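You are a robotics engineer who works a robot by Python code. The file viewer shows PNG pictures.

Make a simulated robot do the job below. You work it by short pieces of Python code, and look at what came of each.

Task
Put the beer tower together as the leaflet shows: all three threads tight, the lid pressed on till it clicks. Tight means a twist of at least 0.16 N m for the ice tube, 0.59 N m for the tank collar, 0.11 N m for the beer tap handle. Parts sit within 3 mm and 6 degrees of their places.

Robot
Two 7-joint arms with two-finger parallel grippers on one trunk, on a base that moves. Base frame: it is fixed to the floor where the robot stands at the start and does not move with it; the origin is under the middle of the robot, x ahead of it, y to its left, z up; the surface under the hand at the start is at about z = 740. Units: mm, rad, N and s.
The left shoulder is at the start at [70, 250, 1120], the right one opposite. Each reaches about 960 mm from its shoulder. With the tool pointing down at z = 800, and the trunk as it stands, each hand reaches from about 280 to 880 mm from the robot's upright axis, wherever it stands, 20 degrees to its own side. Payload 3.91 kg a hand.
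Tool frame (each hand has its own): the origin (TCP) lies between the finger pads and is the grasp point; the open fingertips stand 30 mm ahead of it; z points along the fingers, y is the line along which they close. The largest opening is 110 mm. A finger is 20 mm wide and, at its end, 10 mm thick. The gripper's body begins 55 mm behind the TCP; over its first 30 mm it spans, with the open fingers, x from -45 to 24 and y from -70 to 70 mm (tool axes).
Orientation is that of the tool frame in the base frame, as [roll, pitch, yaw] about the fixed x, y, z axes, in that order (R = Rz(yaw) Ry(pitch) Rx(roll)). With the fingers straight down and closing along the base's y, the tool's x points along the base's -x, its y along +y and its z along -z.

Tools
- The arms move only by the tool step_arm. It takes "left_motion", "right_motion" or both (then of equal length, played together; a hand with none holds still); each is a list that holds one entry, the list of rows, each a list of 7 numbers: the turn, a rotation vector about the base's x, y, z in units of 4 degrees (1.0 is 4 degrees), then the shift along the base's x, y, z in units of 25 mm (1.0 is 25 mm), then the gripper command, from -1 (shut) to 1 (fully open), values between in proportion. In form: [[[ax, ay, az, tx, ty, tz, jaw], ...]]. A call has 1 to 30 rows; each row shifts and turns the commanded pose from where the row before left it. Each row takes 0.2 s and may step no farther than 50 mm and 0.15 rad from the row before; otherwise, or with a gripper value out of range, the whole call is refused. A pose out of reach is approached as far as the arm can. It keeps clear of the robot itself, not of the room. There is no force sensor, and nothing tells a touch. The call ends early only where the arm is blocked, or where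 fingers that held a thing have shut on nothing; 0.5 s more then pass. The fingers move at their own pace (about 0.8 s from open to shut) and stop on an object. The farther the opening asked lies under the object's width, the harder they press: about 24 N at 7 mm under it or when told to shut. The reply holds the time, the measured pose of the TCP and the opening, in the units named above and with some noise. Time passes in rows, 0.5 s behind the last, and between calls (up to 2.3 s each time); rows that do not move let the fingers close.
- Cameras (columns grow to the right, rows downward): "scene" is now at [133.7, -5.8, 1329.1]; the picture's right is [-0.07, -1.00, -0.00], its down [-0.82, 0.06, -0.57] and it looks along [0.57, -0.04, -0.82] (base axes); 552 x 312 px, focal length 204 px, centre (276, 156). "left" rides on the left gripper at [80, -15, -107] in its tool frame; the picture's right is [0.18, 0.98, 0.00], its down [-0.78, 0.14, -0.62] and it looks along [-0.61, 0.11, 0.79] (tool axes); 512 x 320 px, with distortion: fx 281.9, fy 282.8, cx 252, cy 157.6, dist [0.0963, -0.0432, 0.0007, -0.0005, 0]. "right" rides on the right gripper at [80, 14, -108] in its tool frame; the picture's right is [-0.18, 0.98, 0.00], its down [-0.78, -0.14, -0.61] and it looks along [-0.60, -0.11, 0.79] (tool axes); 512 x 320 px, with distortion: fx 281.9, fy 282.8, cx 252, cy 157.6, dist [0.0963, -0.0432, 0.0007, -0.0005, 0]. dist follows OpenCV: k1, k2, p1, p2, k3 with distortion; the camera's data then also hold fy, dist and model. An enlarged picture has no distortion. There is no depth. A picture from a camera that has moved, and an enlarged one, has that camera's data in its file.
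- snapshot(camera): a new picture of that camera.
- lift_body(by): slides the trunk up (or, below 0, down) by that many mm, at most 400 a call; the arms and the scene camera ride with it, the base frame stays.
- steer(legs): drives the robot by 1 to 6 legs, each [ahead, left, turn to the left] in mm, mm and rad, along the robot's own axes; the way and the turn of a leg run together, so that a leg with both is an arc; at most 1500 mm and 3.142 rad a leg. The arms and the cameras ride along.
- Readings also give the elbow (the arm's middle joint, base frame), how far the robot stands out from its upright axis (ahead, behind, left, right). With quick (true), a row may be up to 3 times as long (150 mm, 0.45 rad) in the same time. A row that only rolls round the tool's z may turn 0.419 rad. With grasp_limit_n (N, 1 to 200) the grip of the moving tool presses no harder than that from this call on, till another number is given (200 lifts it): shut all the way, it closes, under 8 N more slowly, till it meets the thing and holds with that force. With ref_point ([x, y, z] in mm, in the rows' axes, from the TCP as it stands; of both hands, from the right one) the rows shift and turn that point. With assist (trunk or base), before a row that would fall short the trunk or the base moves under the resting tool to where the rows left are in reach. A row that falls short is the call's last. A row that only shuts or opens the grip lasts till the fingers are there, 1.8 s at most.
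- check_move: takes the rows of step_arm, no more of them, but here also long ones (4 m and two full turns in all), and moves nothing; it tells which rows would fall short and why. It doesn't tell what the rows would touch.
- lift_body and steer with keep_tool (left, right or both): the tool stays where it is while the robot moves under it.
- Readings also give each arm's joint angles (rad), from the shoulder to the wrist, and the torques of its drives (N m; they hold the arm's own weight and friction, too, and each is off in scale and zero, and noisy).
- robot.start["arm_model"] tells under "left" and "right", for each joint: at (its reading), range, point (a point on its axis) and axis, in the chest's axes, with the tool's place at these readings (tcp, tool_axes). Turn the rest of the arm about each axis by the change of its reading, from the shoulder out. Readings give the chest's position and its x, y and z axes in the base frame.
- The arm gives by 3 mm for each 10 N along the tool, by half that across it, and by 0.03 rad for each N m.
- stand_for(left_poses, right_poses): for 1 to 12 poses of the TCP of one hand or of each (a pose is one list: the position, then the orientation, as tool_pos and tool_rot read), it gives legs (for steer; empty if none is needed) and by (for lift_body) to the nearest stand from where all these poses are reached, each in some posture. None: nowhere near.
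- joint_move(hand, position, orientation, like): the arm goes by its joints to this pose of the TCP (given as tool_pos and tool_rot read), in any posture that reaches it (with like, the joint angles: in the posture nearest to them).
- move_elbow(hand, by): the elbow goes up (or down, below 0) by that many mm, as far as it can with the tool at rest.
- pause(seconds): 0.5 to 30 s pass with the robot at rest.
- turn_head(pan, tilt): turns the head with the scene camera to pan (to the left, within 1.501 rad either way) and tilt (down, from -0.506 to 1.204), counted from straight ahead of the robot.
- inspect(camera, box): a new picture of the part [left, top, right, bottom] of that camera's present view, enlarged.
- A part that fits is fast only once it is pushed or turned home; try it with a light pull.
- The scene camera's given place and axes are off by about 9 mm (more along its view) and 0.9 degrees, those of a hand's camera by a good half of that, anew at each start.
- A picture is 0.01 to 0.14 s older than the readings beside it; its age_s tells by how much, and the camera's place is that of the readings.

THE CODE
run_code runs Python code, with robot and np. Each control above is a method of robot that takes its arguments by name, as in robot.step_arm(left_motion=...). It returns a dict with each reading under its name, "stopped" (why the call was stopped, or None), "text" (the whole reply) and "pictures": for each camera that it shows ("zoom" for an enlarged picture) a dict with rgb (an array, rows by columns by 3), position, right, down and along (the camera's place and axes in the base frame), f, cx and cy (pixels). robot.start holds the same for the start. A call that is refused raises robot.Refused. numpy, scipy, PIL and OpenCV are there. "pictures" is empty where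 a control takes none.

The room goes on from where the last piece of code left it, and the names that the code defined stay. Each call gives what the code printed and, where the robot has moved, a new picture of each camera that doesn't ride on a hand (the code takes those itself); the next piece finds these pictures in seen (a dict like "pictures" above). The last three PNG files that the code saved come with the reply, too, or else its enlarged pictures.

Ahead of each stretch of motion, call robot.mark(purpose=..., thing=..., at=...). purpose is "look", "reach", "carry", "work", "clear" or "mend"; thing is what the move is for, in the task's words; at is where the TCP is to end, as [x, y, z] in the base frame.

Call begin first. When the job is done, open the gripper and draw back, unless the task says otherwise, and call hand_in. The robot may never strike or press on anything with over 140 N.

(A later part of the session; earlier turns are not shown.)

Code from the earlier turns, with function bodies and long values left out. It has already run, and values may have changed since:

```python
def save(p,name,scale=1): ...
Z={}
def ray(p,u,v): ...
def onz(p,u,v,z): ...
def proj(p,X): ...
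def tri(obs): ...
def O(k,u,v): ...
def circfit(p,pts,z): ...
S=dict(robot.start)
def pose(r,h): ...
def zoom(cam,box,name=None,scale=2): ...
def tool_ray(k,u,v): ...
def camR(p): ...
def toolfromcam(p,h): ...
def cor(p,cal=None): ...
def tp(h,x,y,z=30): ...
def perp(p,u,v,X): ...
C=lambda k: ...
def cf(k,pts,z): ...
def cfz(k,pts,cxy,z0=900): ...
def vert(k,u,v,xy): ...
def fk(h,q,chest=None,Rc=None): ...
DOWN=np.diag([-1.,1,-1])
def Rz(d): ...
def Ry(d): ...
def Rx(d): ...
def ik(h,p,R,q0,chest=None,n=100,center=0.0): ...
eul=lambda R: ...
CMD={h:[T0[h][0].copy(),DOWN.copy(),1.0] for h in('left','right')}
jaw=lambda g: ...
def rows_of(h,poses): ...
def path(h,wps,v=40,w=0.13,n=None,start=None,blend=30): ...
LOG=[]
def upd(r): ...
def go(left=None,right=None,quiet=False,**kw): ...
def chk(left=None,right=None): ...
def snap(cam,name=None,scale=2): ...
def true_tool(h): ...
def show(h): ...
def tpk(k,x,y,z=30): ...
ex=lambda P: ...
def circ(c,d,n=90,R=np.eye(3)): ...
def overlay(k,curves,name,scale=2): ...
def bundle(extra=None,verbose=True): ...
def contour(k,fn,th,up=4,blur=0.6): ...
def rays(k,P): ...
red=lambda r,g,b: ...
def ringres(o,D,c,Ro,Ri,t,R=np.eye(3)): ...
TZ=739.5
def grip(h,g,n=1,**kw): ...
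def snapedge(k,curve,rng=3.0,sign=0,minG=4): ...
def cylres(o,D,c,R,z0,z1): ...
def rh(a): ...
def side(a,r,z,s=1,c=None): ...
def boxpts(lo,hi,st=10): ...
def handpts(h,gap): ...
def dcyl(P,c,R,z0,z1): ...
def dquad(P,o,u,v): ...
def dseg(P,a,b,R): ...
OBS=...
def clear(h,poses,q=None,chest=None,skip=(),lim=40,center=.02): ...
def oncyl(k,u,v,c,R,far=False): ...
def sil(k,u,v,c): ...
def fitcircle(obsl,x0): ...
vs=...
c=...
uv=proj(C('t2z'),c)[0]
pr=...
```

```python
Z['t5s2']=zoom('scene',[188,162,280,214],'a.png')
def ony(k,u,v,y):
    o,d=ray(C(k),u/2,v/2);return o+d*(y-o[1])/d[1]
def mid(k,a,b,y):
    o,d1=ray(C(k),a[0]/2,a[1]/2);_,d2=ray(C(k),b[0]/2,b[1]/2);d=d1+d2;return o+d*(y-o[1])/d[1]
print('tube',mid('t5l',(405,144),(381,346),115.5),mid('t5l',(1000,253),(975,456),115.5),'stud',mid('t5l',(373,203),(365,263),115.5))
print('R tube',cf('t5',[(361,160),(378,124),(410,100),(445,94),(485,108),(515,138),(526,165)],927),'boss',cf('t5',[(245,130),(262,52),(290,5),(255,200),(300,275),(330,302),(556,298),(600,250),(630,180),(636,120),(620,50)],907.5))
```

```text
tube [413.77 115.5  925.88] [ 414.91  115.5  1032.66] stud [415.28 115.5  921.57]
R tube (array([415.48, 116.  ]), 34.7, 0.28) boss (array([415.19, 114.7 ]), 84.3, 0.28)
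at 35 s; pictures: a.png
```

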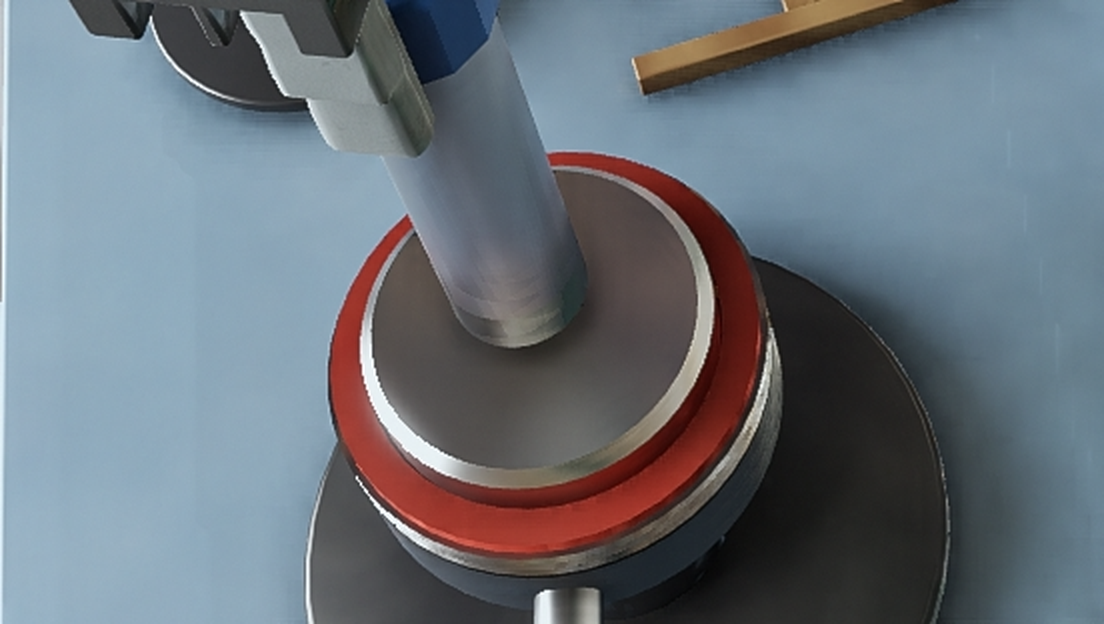

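```python
for z in(925.5,927):
    print(z,'S tube',cf('t5s2',[(455,310),(475,336),(515,348),(555,336),(580,310),(587,280)],z),'R tube',cf('t5',[(361,160),(378,124),(410,100),(445,94),(485,108),(515,138),(526,165)],z))
print('S boss',cf('t5s2',[(373,335),(385,272),(412,232),(390,400),(440,448),(520,467),(610,442),(675,380),(698,300),(675,225),(620,180)],907.5))
print(mid('t5l',(405,144),(381,346),117),mid('t5l',(373,203),(365,263),115))
```

```text
925.5 S tube (array([413.  , 115.54]), 33.7, 0.18) R tube (array([415.62, 116.4 ]), 34.9, 0.28)
927 S tube (array([412.26, 115.23]), 33.6, 0.18) R tube (array([415.48, 116.  ]), 34.7, 0.28)
S boss (array([414.48, 114.98]), 84.3, 0.37)
[414.21 117.   925.93] [415.14 115.   921.55]
at 35 s; pictures: none, as the robot has not moved
```

```python
def wrench(h,tau0):
    t,R,P,A=fk(h,S[h+'_joint angles']);J=np.r_[np.cross(A,(t-P)/1000).T,A.T];d=np.array(S[h+'_joint torques'])-np.array(tau0)
    w=1/np.array([.4,.4,.25,.3,.07,.07,.04]);return -np.linalg.lstsq(J.T*w[:,None],d*w,rcond=None)[0]
tau0=list(S['right_joint torques'])
p=CMD['right'][0]+[.25,-1,0];R=Ry(-.25)@CMD['right'][1]
r=go(right=path('right',[(p+[0,0,-2],R,None),(p+[0,0,-9],None,None)],v=3.5,blend=1));print(wrench('right',tau0))
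Z['t6l']=zoom('left',[160,0,340,112],'b.png')
```

```text
right t 35.9 cmd [ 414.25  114.5  1070.  ] err [-0.55 -0.3   1.2 ] [-0.14  0.12 -0.04] | by cam [0.43 0.48 0.5 ] [-0.16  0.01  0.04] gap 37.9 
   q [ 1.65  0.05 -1.66  1.84 -1.52  1.47 -2.75] tau [22.94, 0.19, 11.2, -1.09, 0.04, -0.09, 0.0] elbow [472.5, -250.0, 1299.2]
[ 0.99 -0.96  0.53  0.17  0.35  0.1 ]
at 36 s; pictures: scene, b.png
```

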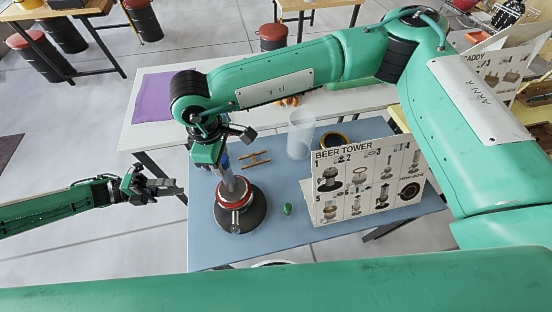

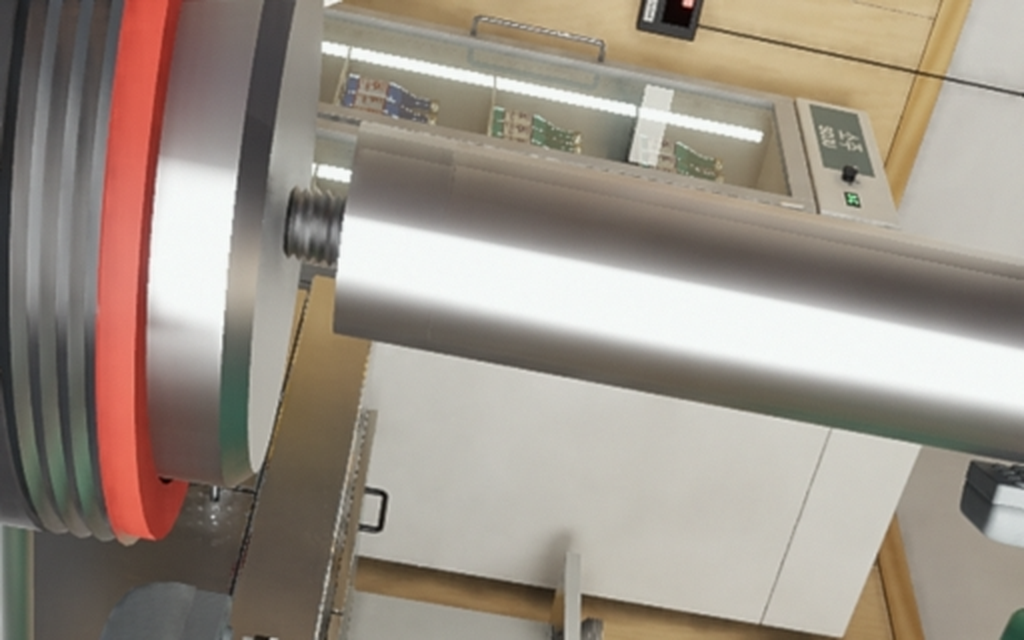

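```python
print(mid('t6l',(358,123),(334,331),115))
tau0=list(S['right_joint torques'])
p=CMD['right'][0]
r=go(right=path('right',[(p+[0,0,-7],None,None)],v=3.5,blend=1));print(wrench('right',tau0))
Z['t7l']=zoom('left',[160,0,340,112],'b.png')
```

```text
[415.02 115.   917.46]
right t 36.9 cmd [ 414.25  114.5  1063.  ] err [-0.65  1.4   2.5 ] [ 0.1   0.14 -0.21] | by cam [0.19 0.55 1.58] [ 0.01  0.11 -0.09] gap 37.7 
   q [ 1.64  0.05 -1.67  1.84 -1.53  1.46 -2.75] tau [20.7, 0.48, 8.25, -0.93, 0.04, 0.27, -0.04] elbow [470.9, -251.8, 1297.2]
[-0.28  1.29  6.75  0.1   0.03 -0.04]
at 37 s; pictures: scene, b.png
```

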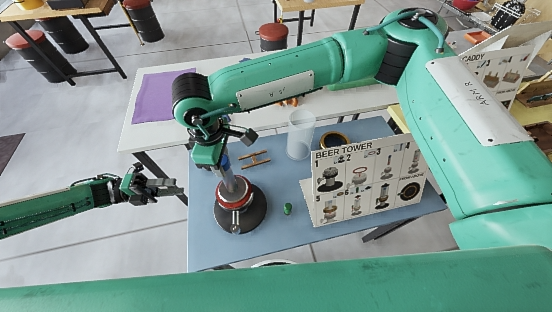

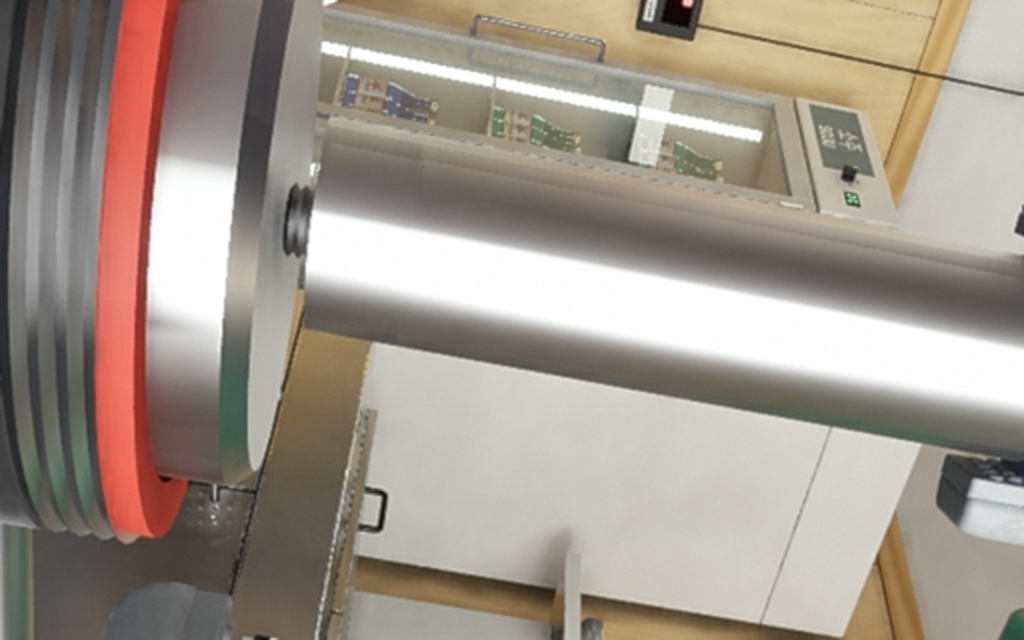

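```python
print(mid('t7l',(328,117),(303,328),115))
def roll(h,deg,step=17,j=None):
    p,R,j0=CMD[h];n=int(np.ceil(abs(deg)/step))+(1 if abs(deg)>2*step else 0)
    sp=np.array([min(1,(i+1)*.5,(n-i)*.5) for i in range(n)]);a=np.cumsum(sp)/sp.sum()*deg
    return [(p,R@Rz(x),j0 if j is None else j) for x in a]
robot.mark(purpose='work',thing='ice tube',at=[414,115,1060])
r=go(right=roll('right',180));print(wrench('right',tau0))
Z['t8l']=zoom('left',[160,0,340,112],'b.png');Z['t8s']=zoom('scene',[180,175,290,237],'a.png')
```

```text
[412.95 115.   913.32]
right t 39.7 cmd [ 414.25  114.5  1063.  ] err [-0.45  0.5   2.4 ] [-0.07  0.17  0.1 ] | by cam [ 0.34 -0.29  2.66] [-0.2   0.24  0.1 ] gap 37.7 
   q [ 1.71  0.04 -1.72  1.84 -1.48  1.4   0.39] tau [22.12, 0.52, 9.26, -1.22, -0.03, -0.21, -0.07] elbow [467.4, -249.3, 1321.6]
[-1.13  0.93  4.59 -0.29 -0.16 -0.07]
at 40 s; pictures: scene, b.png, a.png
```

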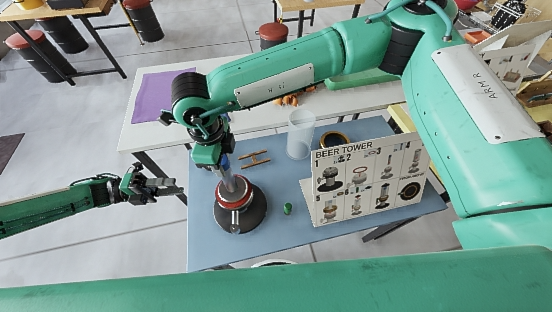

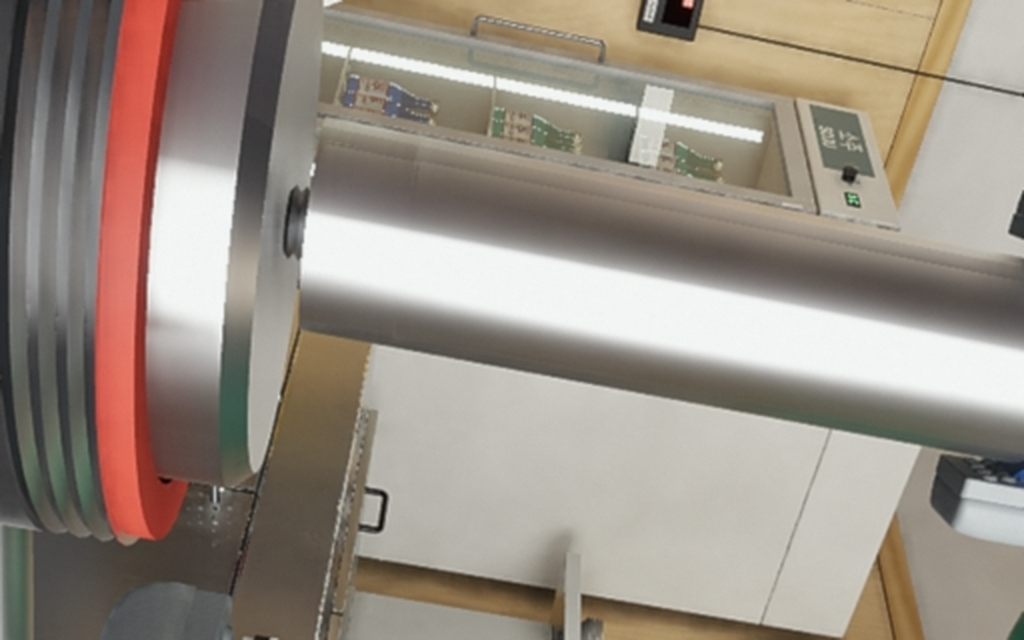

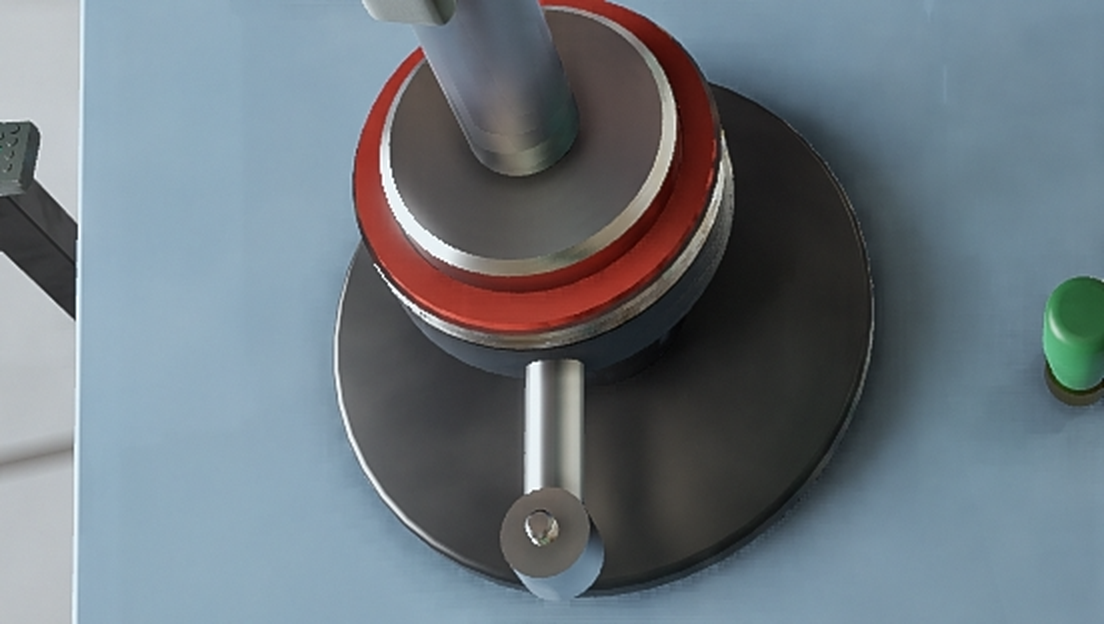

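```python
Z['t8m']=zoom('left',[170,14,256,68],'a.png')
p=CMD['right'][0]+[0,0,-1];R=CMD['right'][1]@Rz(8)
def seq(h,first,fn):
    old=CMD[h];CMD[h]=list(first[-1]);out=first+fn();CMD[h]=old;return out
r=go(right=seq('right',[(p,R,-1)],lambda:roll('right',137)));print(wrench('right',tau0))
Z['t9m']=zoom('left',[170,14,256,68],'b.png');Z['t9s']=zoom('scene',[180,175,290,237],'c.png')
```

```text
right t 42.2 cmd [ 414.25  114.5  1062.  ] err [1.05 1.1  0.8 ] [-0.3   0.07  0.14] | by cam [0.77 1.15 2.03] [-0.08  0.1   0.07] gap 37.7 
   q [ 1.78  0.02 -1.79  1.84 -1.42  1.31  2.91] tau [21.22, 1.02, 7.94, -1.79, -0.11, -0.4, 0.01] elbow [460.1, -241.5, 1349.3]
[-3.26  1.26  8.02 -0.55 -0.49  0.01]
at 42 s; pictures: scene, a.png, b.png, c.png
```

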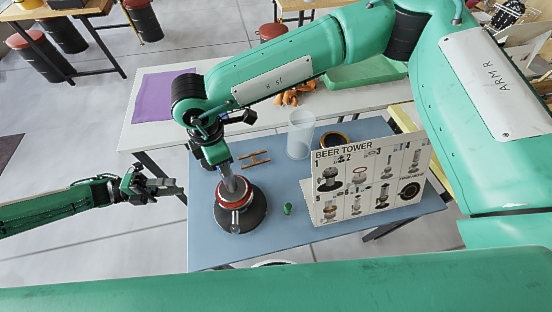

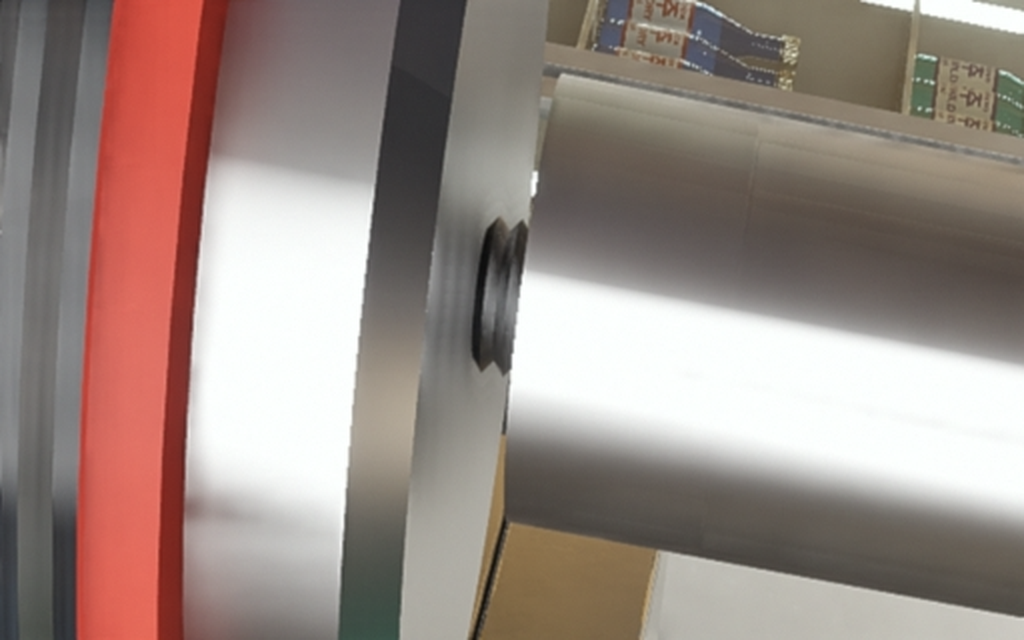

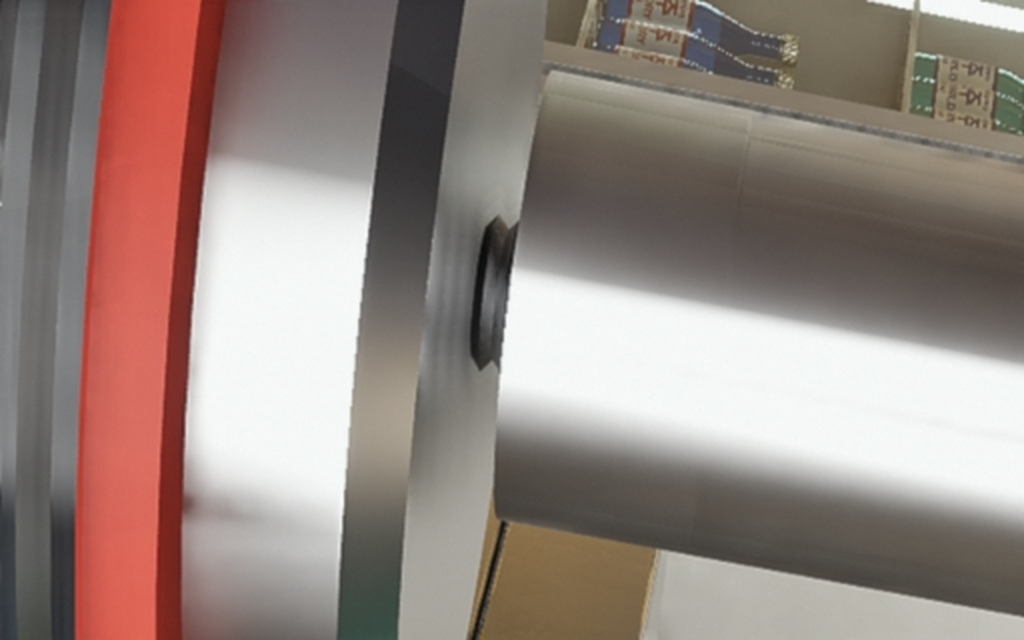

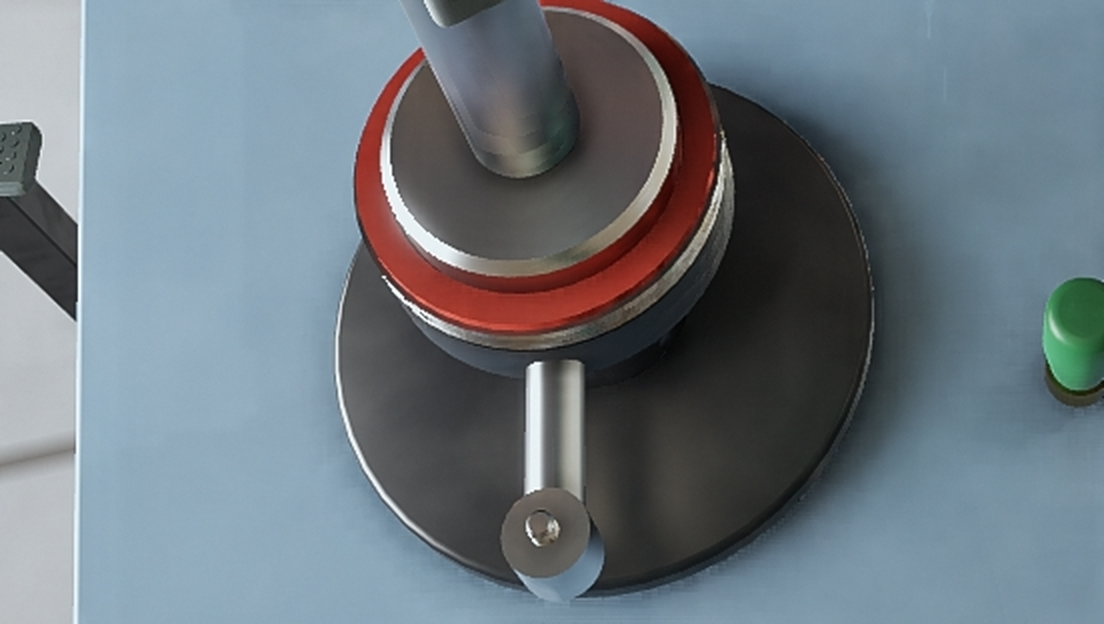

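```python
def hold(h,g,n=1): return [(CMD[h][0],CMD[h][1],jaw(g))]*n
def chain(h,*fns):
    old=CMD[h];out=[]
    for f in fns:
        out+=f();CMD[h]=list(out[-1])
    CMD[h]=old;return out
h='right'
r=go(right=chain(h,lambda:hold(h,50),lambda:roll(h,-330,step=23.6),lambda:hold(h,0)),grasp_limit_n=14)
tau0=list(S['right_joint torques'])
r=go(right=chain(h,lambda:[(CMD[h][0]+[0,0,-1.2],CMD[h][1]@Rz(8),-1)],lambda:roll(h,172,step=20)));print(wrench('right',tau0))
Z['t10m']=zoom('left',[170,14,256,68],'b.png');Z['t10s']=zoom('scene',[180,175,290,237],'c.png')
```

```text
right t 47.1 cmd [ 414.25  114.5  1062.  ] err [0.65 1.2  0.4 ] [-0.06  0.22  0.06] | by cam [-1.52  1.22  1.27] [0.03 0.16 0.11] gap 38.6 
   q [ 1.64  0.05 -1.67  1.84 -1.54  1.46 -2.84] tau [23.26, 0.43, 10.71, -1.2, -0.1, -0.16, -0.02] elbow [470.2, -248.8, 1294.4]
right t 49.7 cmd [ 414.25  114.5  1060.8 ] err [ 0.45  1.2  -0.2 ] [-0.27  0.42  0.03] | by cam [0.82 0.04 1.07] [-0.26  0.31  0.14] gap 38.6 
   q [ 1.7   0.04 -1.72  1.84 -1.49  1.4   0.3 ] tau [22.59, 0.75, 10.24, -1.72, 0.07, -0.31, 0.0] elbow [469.6, -246.4, 1316.1]
[-1.46 -0.53  1.44 -0.01 -0.47  0.02]
at 50 s; pictures: scene, b.png, c.png
```

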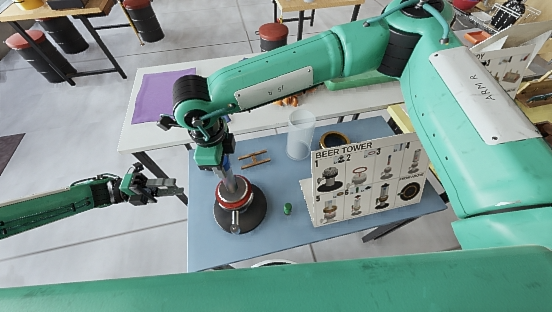

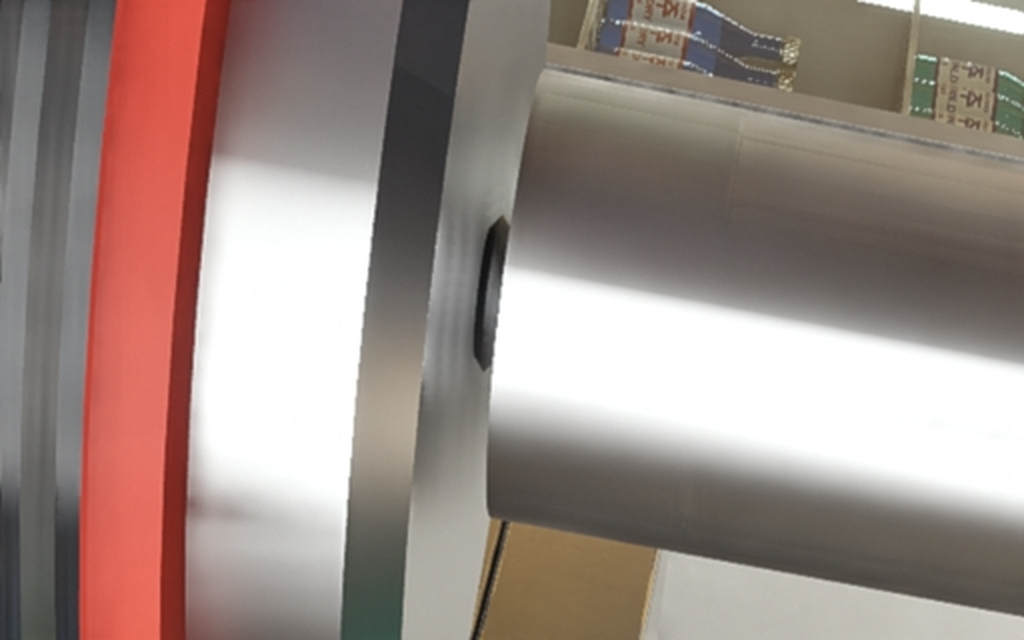

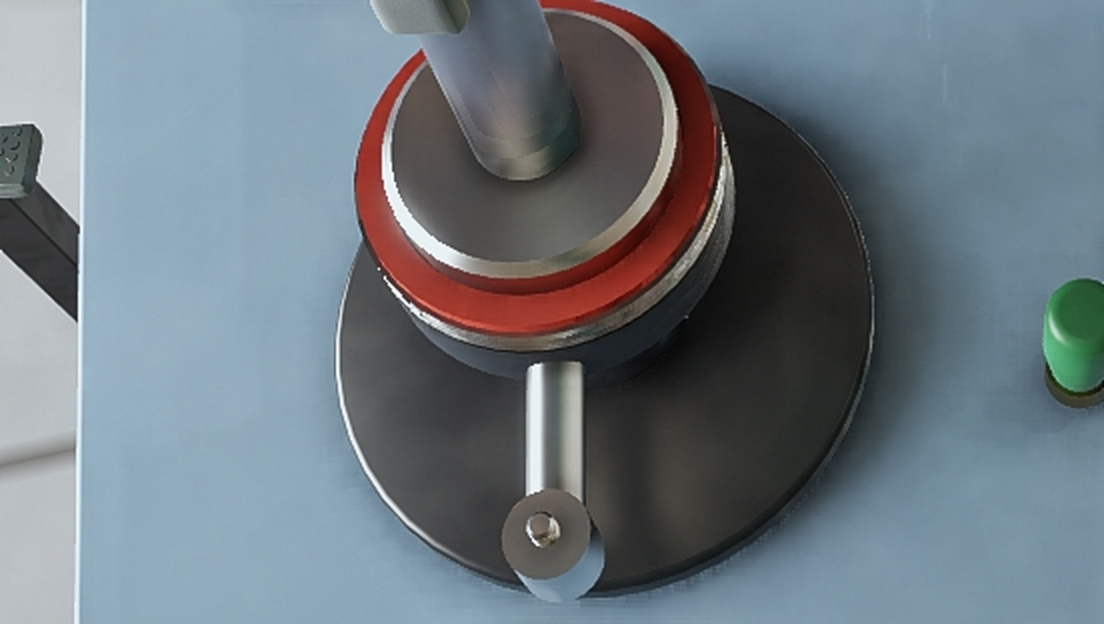

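```python
r=go(right=chain(h,lambda:[(CMD[h][0]+[0,0,-.9],CMD[h][1]@Rz(8),-1)],lambda:roll(h,142,step=20)));print(wrench('right',tau0))
Z['t11m']=zoom('left',[170,14,256,68],'b.png');Z['t11s']=zoom('scene',[180,175,290,237],'c.png')
```

```text
right t 52.0 cmd [ 414.25  114.5  1059.9 ] err [ 0.55  1.   -0.4 ] [-0.14  0.02  0.2 ] | by cam [ 0.01 -0.83  0.85] [-0.08  0.13  0.29] gap 38.1 
   q [ 1.77  0.03 -1.79  1.84 -1.44  1.32  2.91] tau [22.65, 1.51, 10.32, -1.9, 0.01, -0.29, -0.07] elbow [463.8, -243.9, 1342.0]
[-2.41  0.82  0.9  -0.26 -0.61 -0.05]
at 52 s; pictures: scene, b.png, c.png
```

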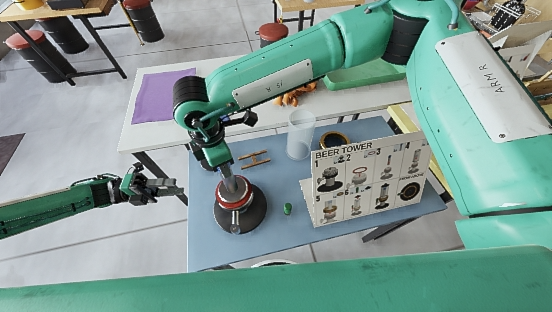

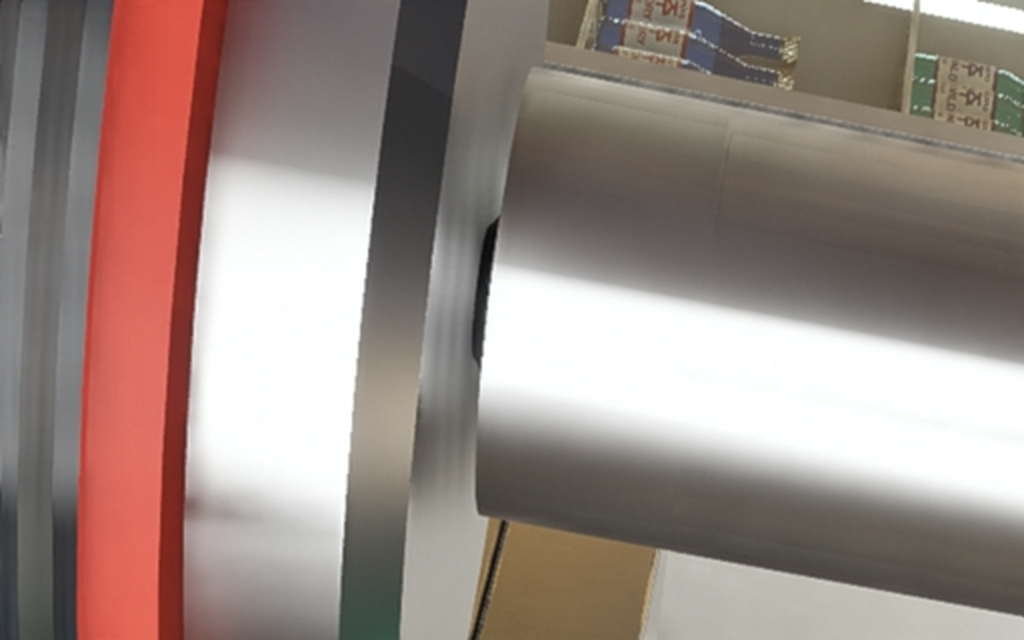

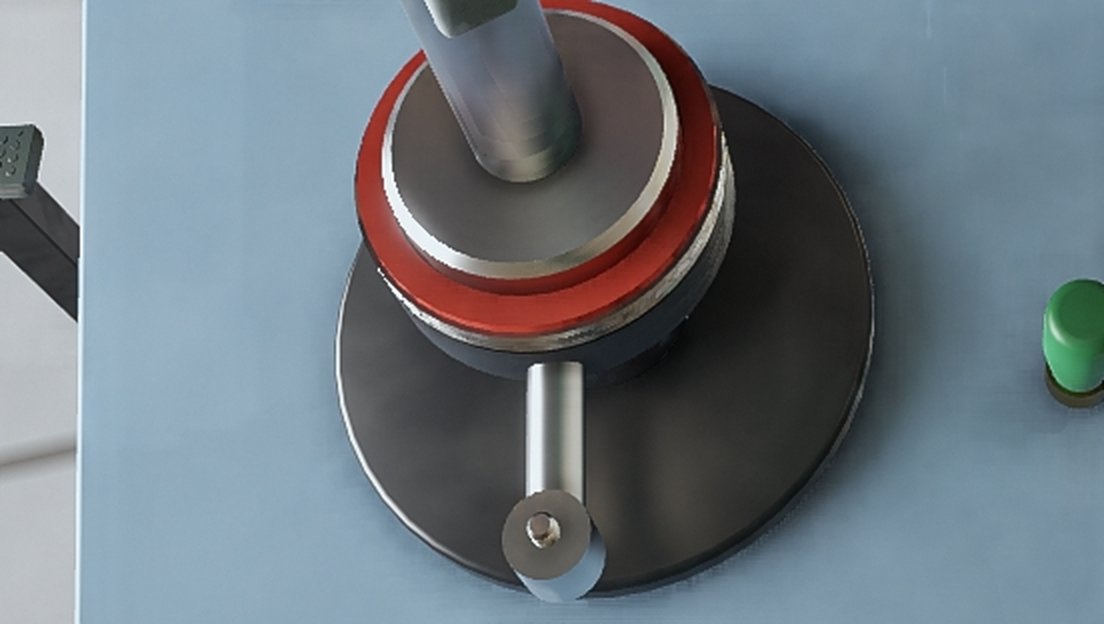

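```python
r=go(right=chain(h,lambda:hold(h,50),lambda:roll(h,-330,step=23.6),lambda:hold(h,0),lambda:[(CMD[h][0]+[0,0,-1.4],CMD[h][1]@Rz(8),-1)],lambda:roll(h,112,step=20)),grasp_limit_n=12)
tot=120
for d in(60,50,40,30,30):
    if S['right_joint torques'][6]>0.1:break
    r=go(right=roll(h,d,step=18),quiet=True);tot+=d;print(tot,S['right_joint torques'],S['right_finger_gap'],S['right_joint angles'][6])
show(h)
Z['t12m']=zoom('left',[170,14,256,68],'b.png');Z['t12s']=zoom('scene',[180,175,290,237],'c.png');Z['t12']=zoom('right',[150,0,390,150],'a.png')
```

```text
right t 58.6 cmd [ 414.25  114.5  1058.5 ] err [0.95 0.1  1.3 ] [-0.13  0.13 -0.21] | by cam [1.23 0.84 1.1 ] [-0.15  0.11 -0.  ] gap 38.5 
   q [ 1.66  0.05 -1.7   1.84 -1.52  1.43 -0.74] tau [21.63, -0.29, 9.66, -1.38, 0.08, -0.38, -0.06] elbow [468.9, -249.5, 1301.2]
180 [22.81, 0.64, 10.26, -1.81, 0.05, -0.27, -0.03] 38.5 0.298
230 [22.86, 0.51, 10.71, -1.91, 0.05, -0.24, -0.04] 38.5 1.175
270 [22.68, 2.37, 10.21, -2.77, -0.41, -0.2, -0.06] 38.5 1.871
300 [22.2, 1.65, 10.58, -2.4, -0.04, -0.03, -0.08] 38.5 2.395
330 [22.86, 1.16, 9.8, -1.91, 0.16, -0.02, 0.0] 38.5 2.911
right t 63.7 cmd [ 414.25  114.5  1058.5 ] err [0.55 1.3  0.4 ] [0.06 0.12 0.26] | by cam [-0.79  0.26  0.15] [0.06 0.14 0.27] gap 38.5 
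   q [ 1.75  0.03 -1.78  1.84 -1.46  1.33  2.91] tau [22.86, 1.16, 9.8, -1.91, 0.16, -0.02, 0.0] elbow [463.0, -242.8, 1339.6]
at 64 s; pictures: scene, b.png, c.png, a.png
```

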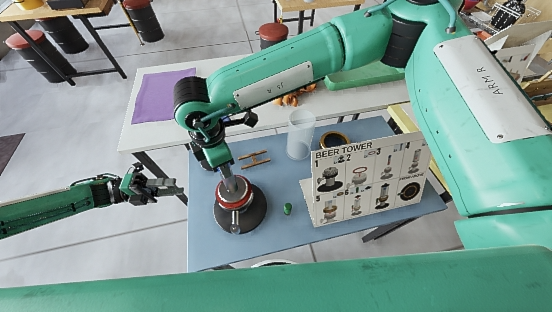

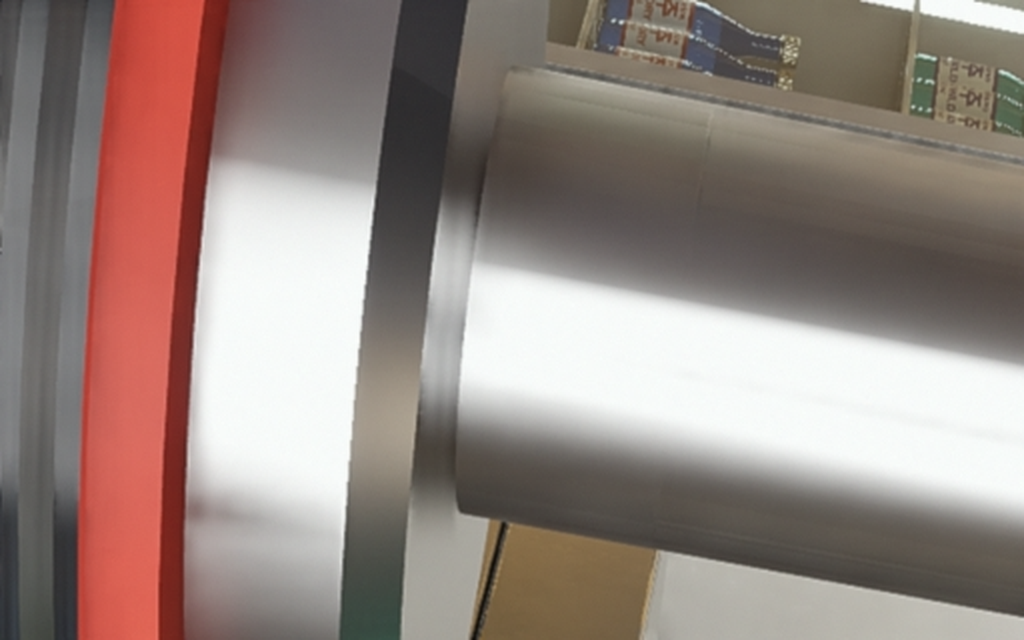

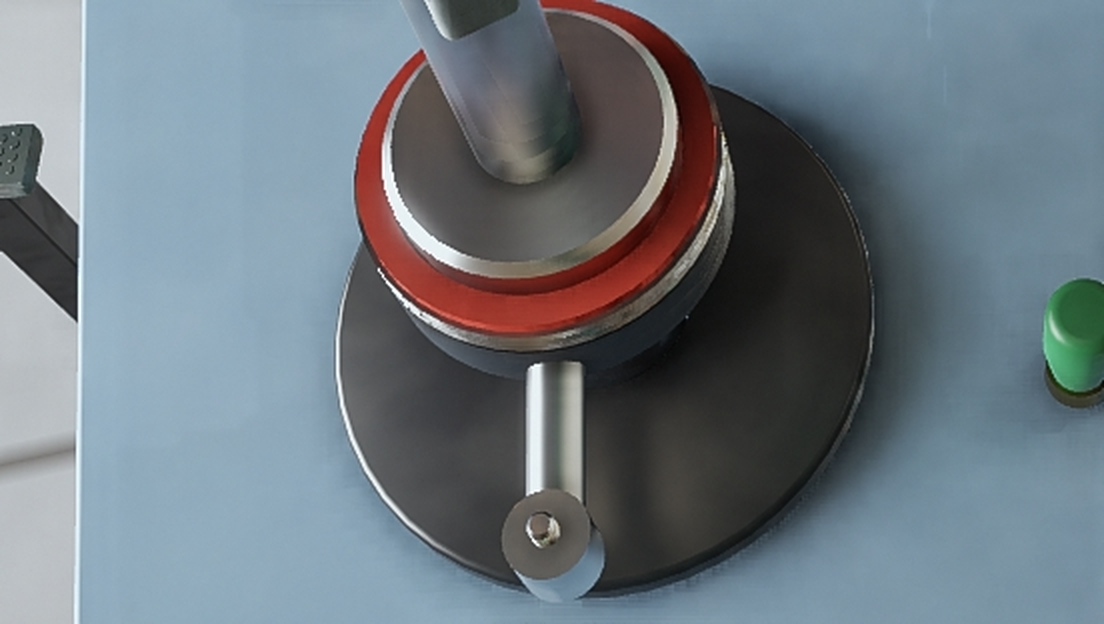

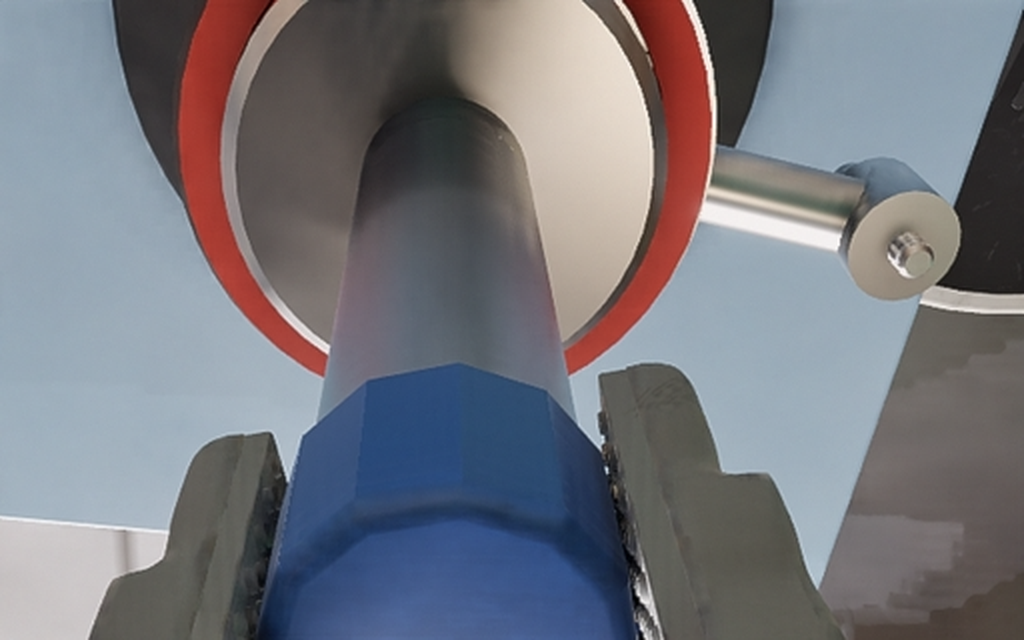

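```python
r=go(right=chain(h,lambda:hold(h,50),lambda:roll(h,-270,step=23.6),lambda:hold(h,0),lambda:[(CMD[h][0]+[0,0,-.6],CMD[h][1]@Rz(8),-1)],lambda:roll(h,22,step=12)),grasp_limit_n=14)
tot=30
for i in range(10):
    if S['right_joint torques'][6]>0.08 or S['right_finger_gap']>39:break
    r=go(right=roll(h,15,step=8),quiet=True);tot+=15;print(tot,S['right_joint torques'],S['right_finger_gap'],S['right_joint angles'][6])
show(h)
Z['t13m']=zoom('left',[170,14,256,68],'b.png');Z['t13s']=zoom('scene',[180,175,290,237],'c.png');Z['t13']=zoom('right',[150,0,390,150],'a.png')
```

```text
right t 69.0 cmd [ 414.25  114.5  1057.9 ] err [0.55 1.1  1.7 ] [-0.16  0.15  0.21] | by cam [0.94 0.99 1.43] [-0.17 -0.02  0.16] gap 38.5 
   q [ 1.66  0.04 -1.7   1.84 -1.53  1.44 -1.27] tau [21.93, -0.24, 9.58, -1.15, 0.28, -0.39, -0.06] elbow [468.0, -249.9, 1302.6]
45 [21.65, -0.05, 9.72, -0.87, 0.27, -0.45, -0.07] 38.5 -1.002
60 [21.84, -0.11, 9.61, -1.01, 0.19, -0.32, 0.01] 38.5 -0.74
75 [21.63, 0.02, 9.5, -0.92, 0.27, -0.34, 0.06] 38.5 -0.483
90 [22.36, 0.47, 9.68, -1.13, 0.05, -0.29, 0.13] 38.5 -0.229
right t 72.0 cmd [ 414.25  114.5  1057.9 ] err [0.55 1.3  1.2 ] [-0.37  0.37  0.39] | by cam [-0.01 -0.18  0.85] [-0.28  0.35  0.49] gap 38.5 
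   q [ 1.66  0.04 -1.7   1.84 -1.52  1.43 -0.23] tau [22.36, 0.47, 9.68, -1.13, 0.05, -0.29, 0.13] elbow [468.1, -245.4, 1303.9]
at 72 s; pictures: scene, b.png, c.png, a.png
```

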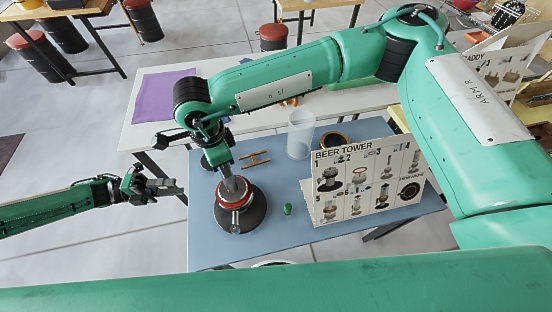

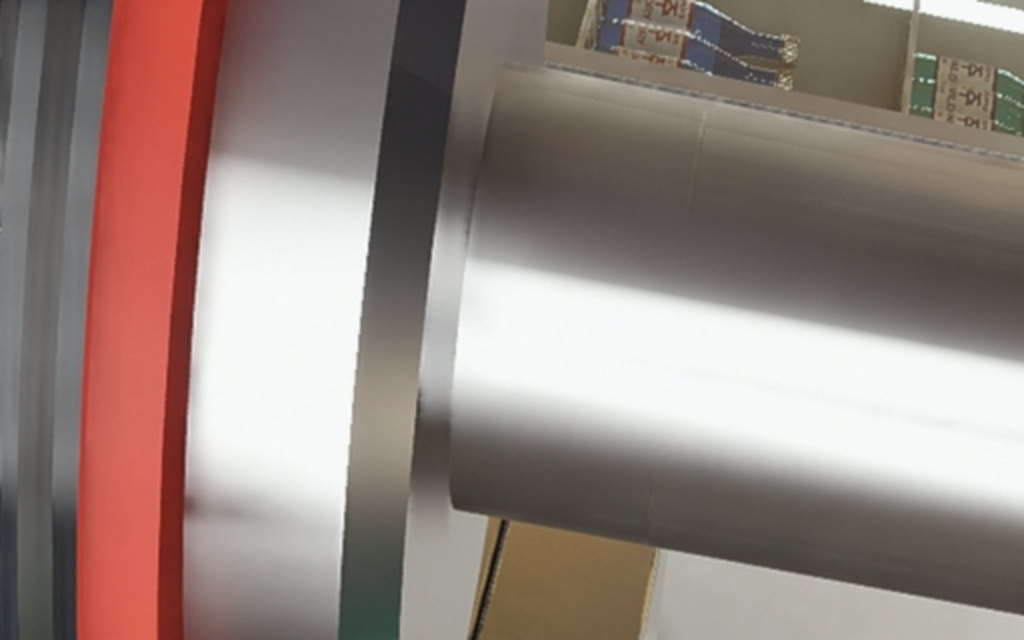

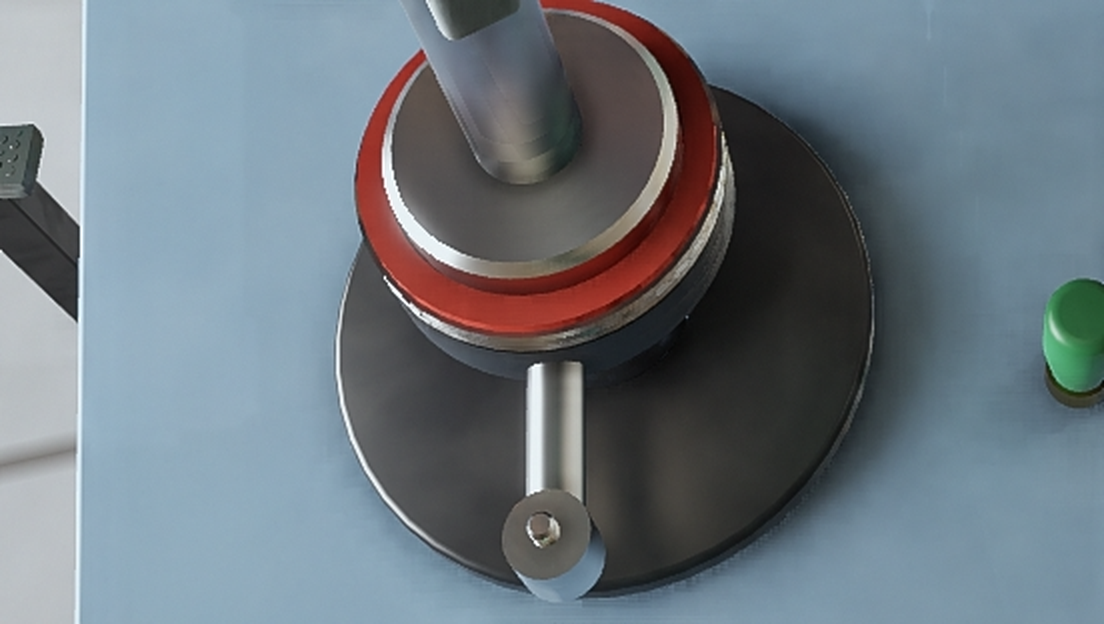

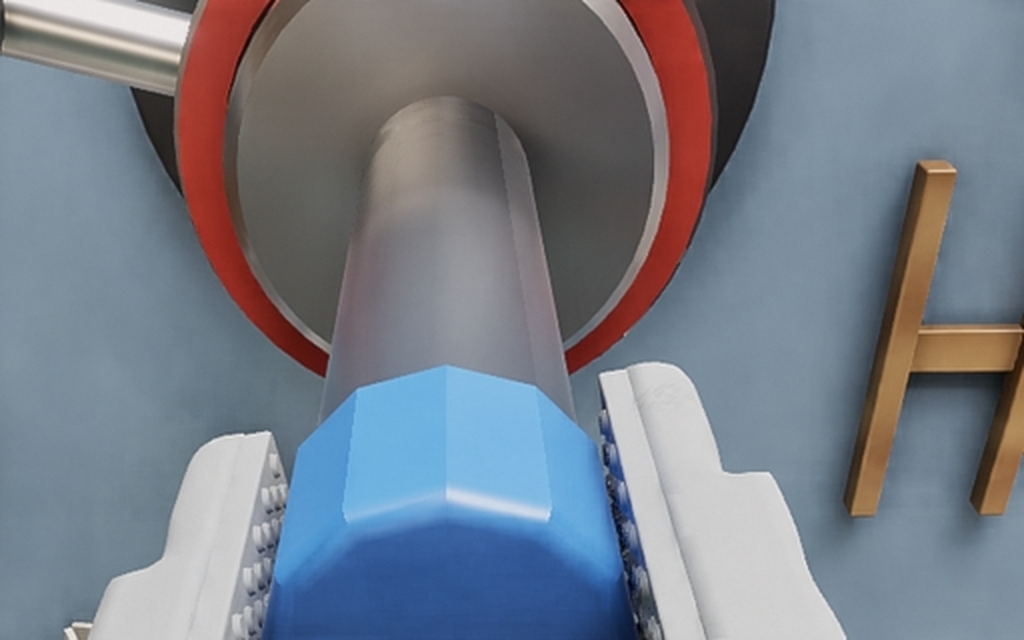

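```python
print('zero',np.mean([l['right_joint torques'][6] for l in LOG[:13]]),np.std([l['right_joint torques'][6] for l in LOG[:13]]))
for i in range(2):
    r=go(right=roll(h,10,step=6),quiet=True,grasp_limit_n=20);tot+=10;print(tot,S['right_joint torques'],S['right_finger_gap'],S['right_joint angles'][6])
    if S['right_joint torques'][6]>0.23:break
show(h)
Z['t14s']=zoom('scene',[180,175,290,237],'c.png');Z['t14']=zoom('right',[150,0,390,150],'a.png');Z['tk1']=zoom('scene',[250,105,360,167],'b.png')
```

```text
zero -0.06538461538461539 0.04011816864740091
100 [22.99, 0.61, 10.61, -1.34, 0.13, -0.22, 0.25] 37.9 -0.052
right t 72.7 cmd [ 414.25  114.5  1057.9 ] err [0.55 1.1  1.2 ] [-0.09  0.13  0.31] | by cam [ 1.3  -0.17  0.09] [-0.06  0.22  0.56] gap 37.9 
   q [ 1.67  0.04 -1.71  1.84 -1.52  1.41 -0.05] tau [22.99, 0.61, 10.61, -1.34, 0.13, -0.22, 0.25] elbow [468.9, -246.6, 1305.1]
at 73 s; pictures: scene, c.png, a.png, b.png
```

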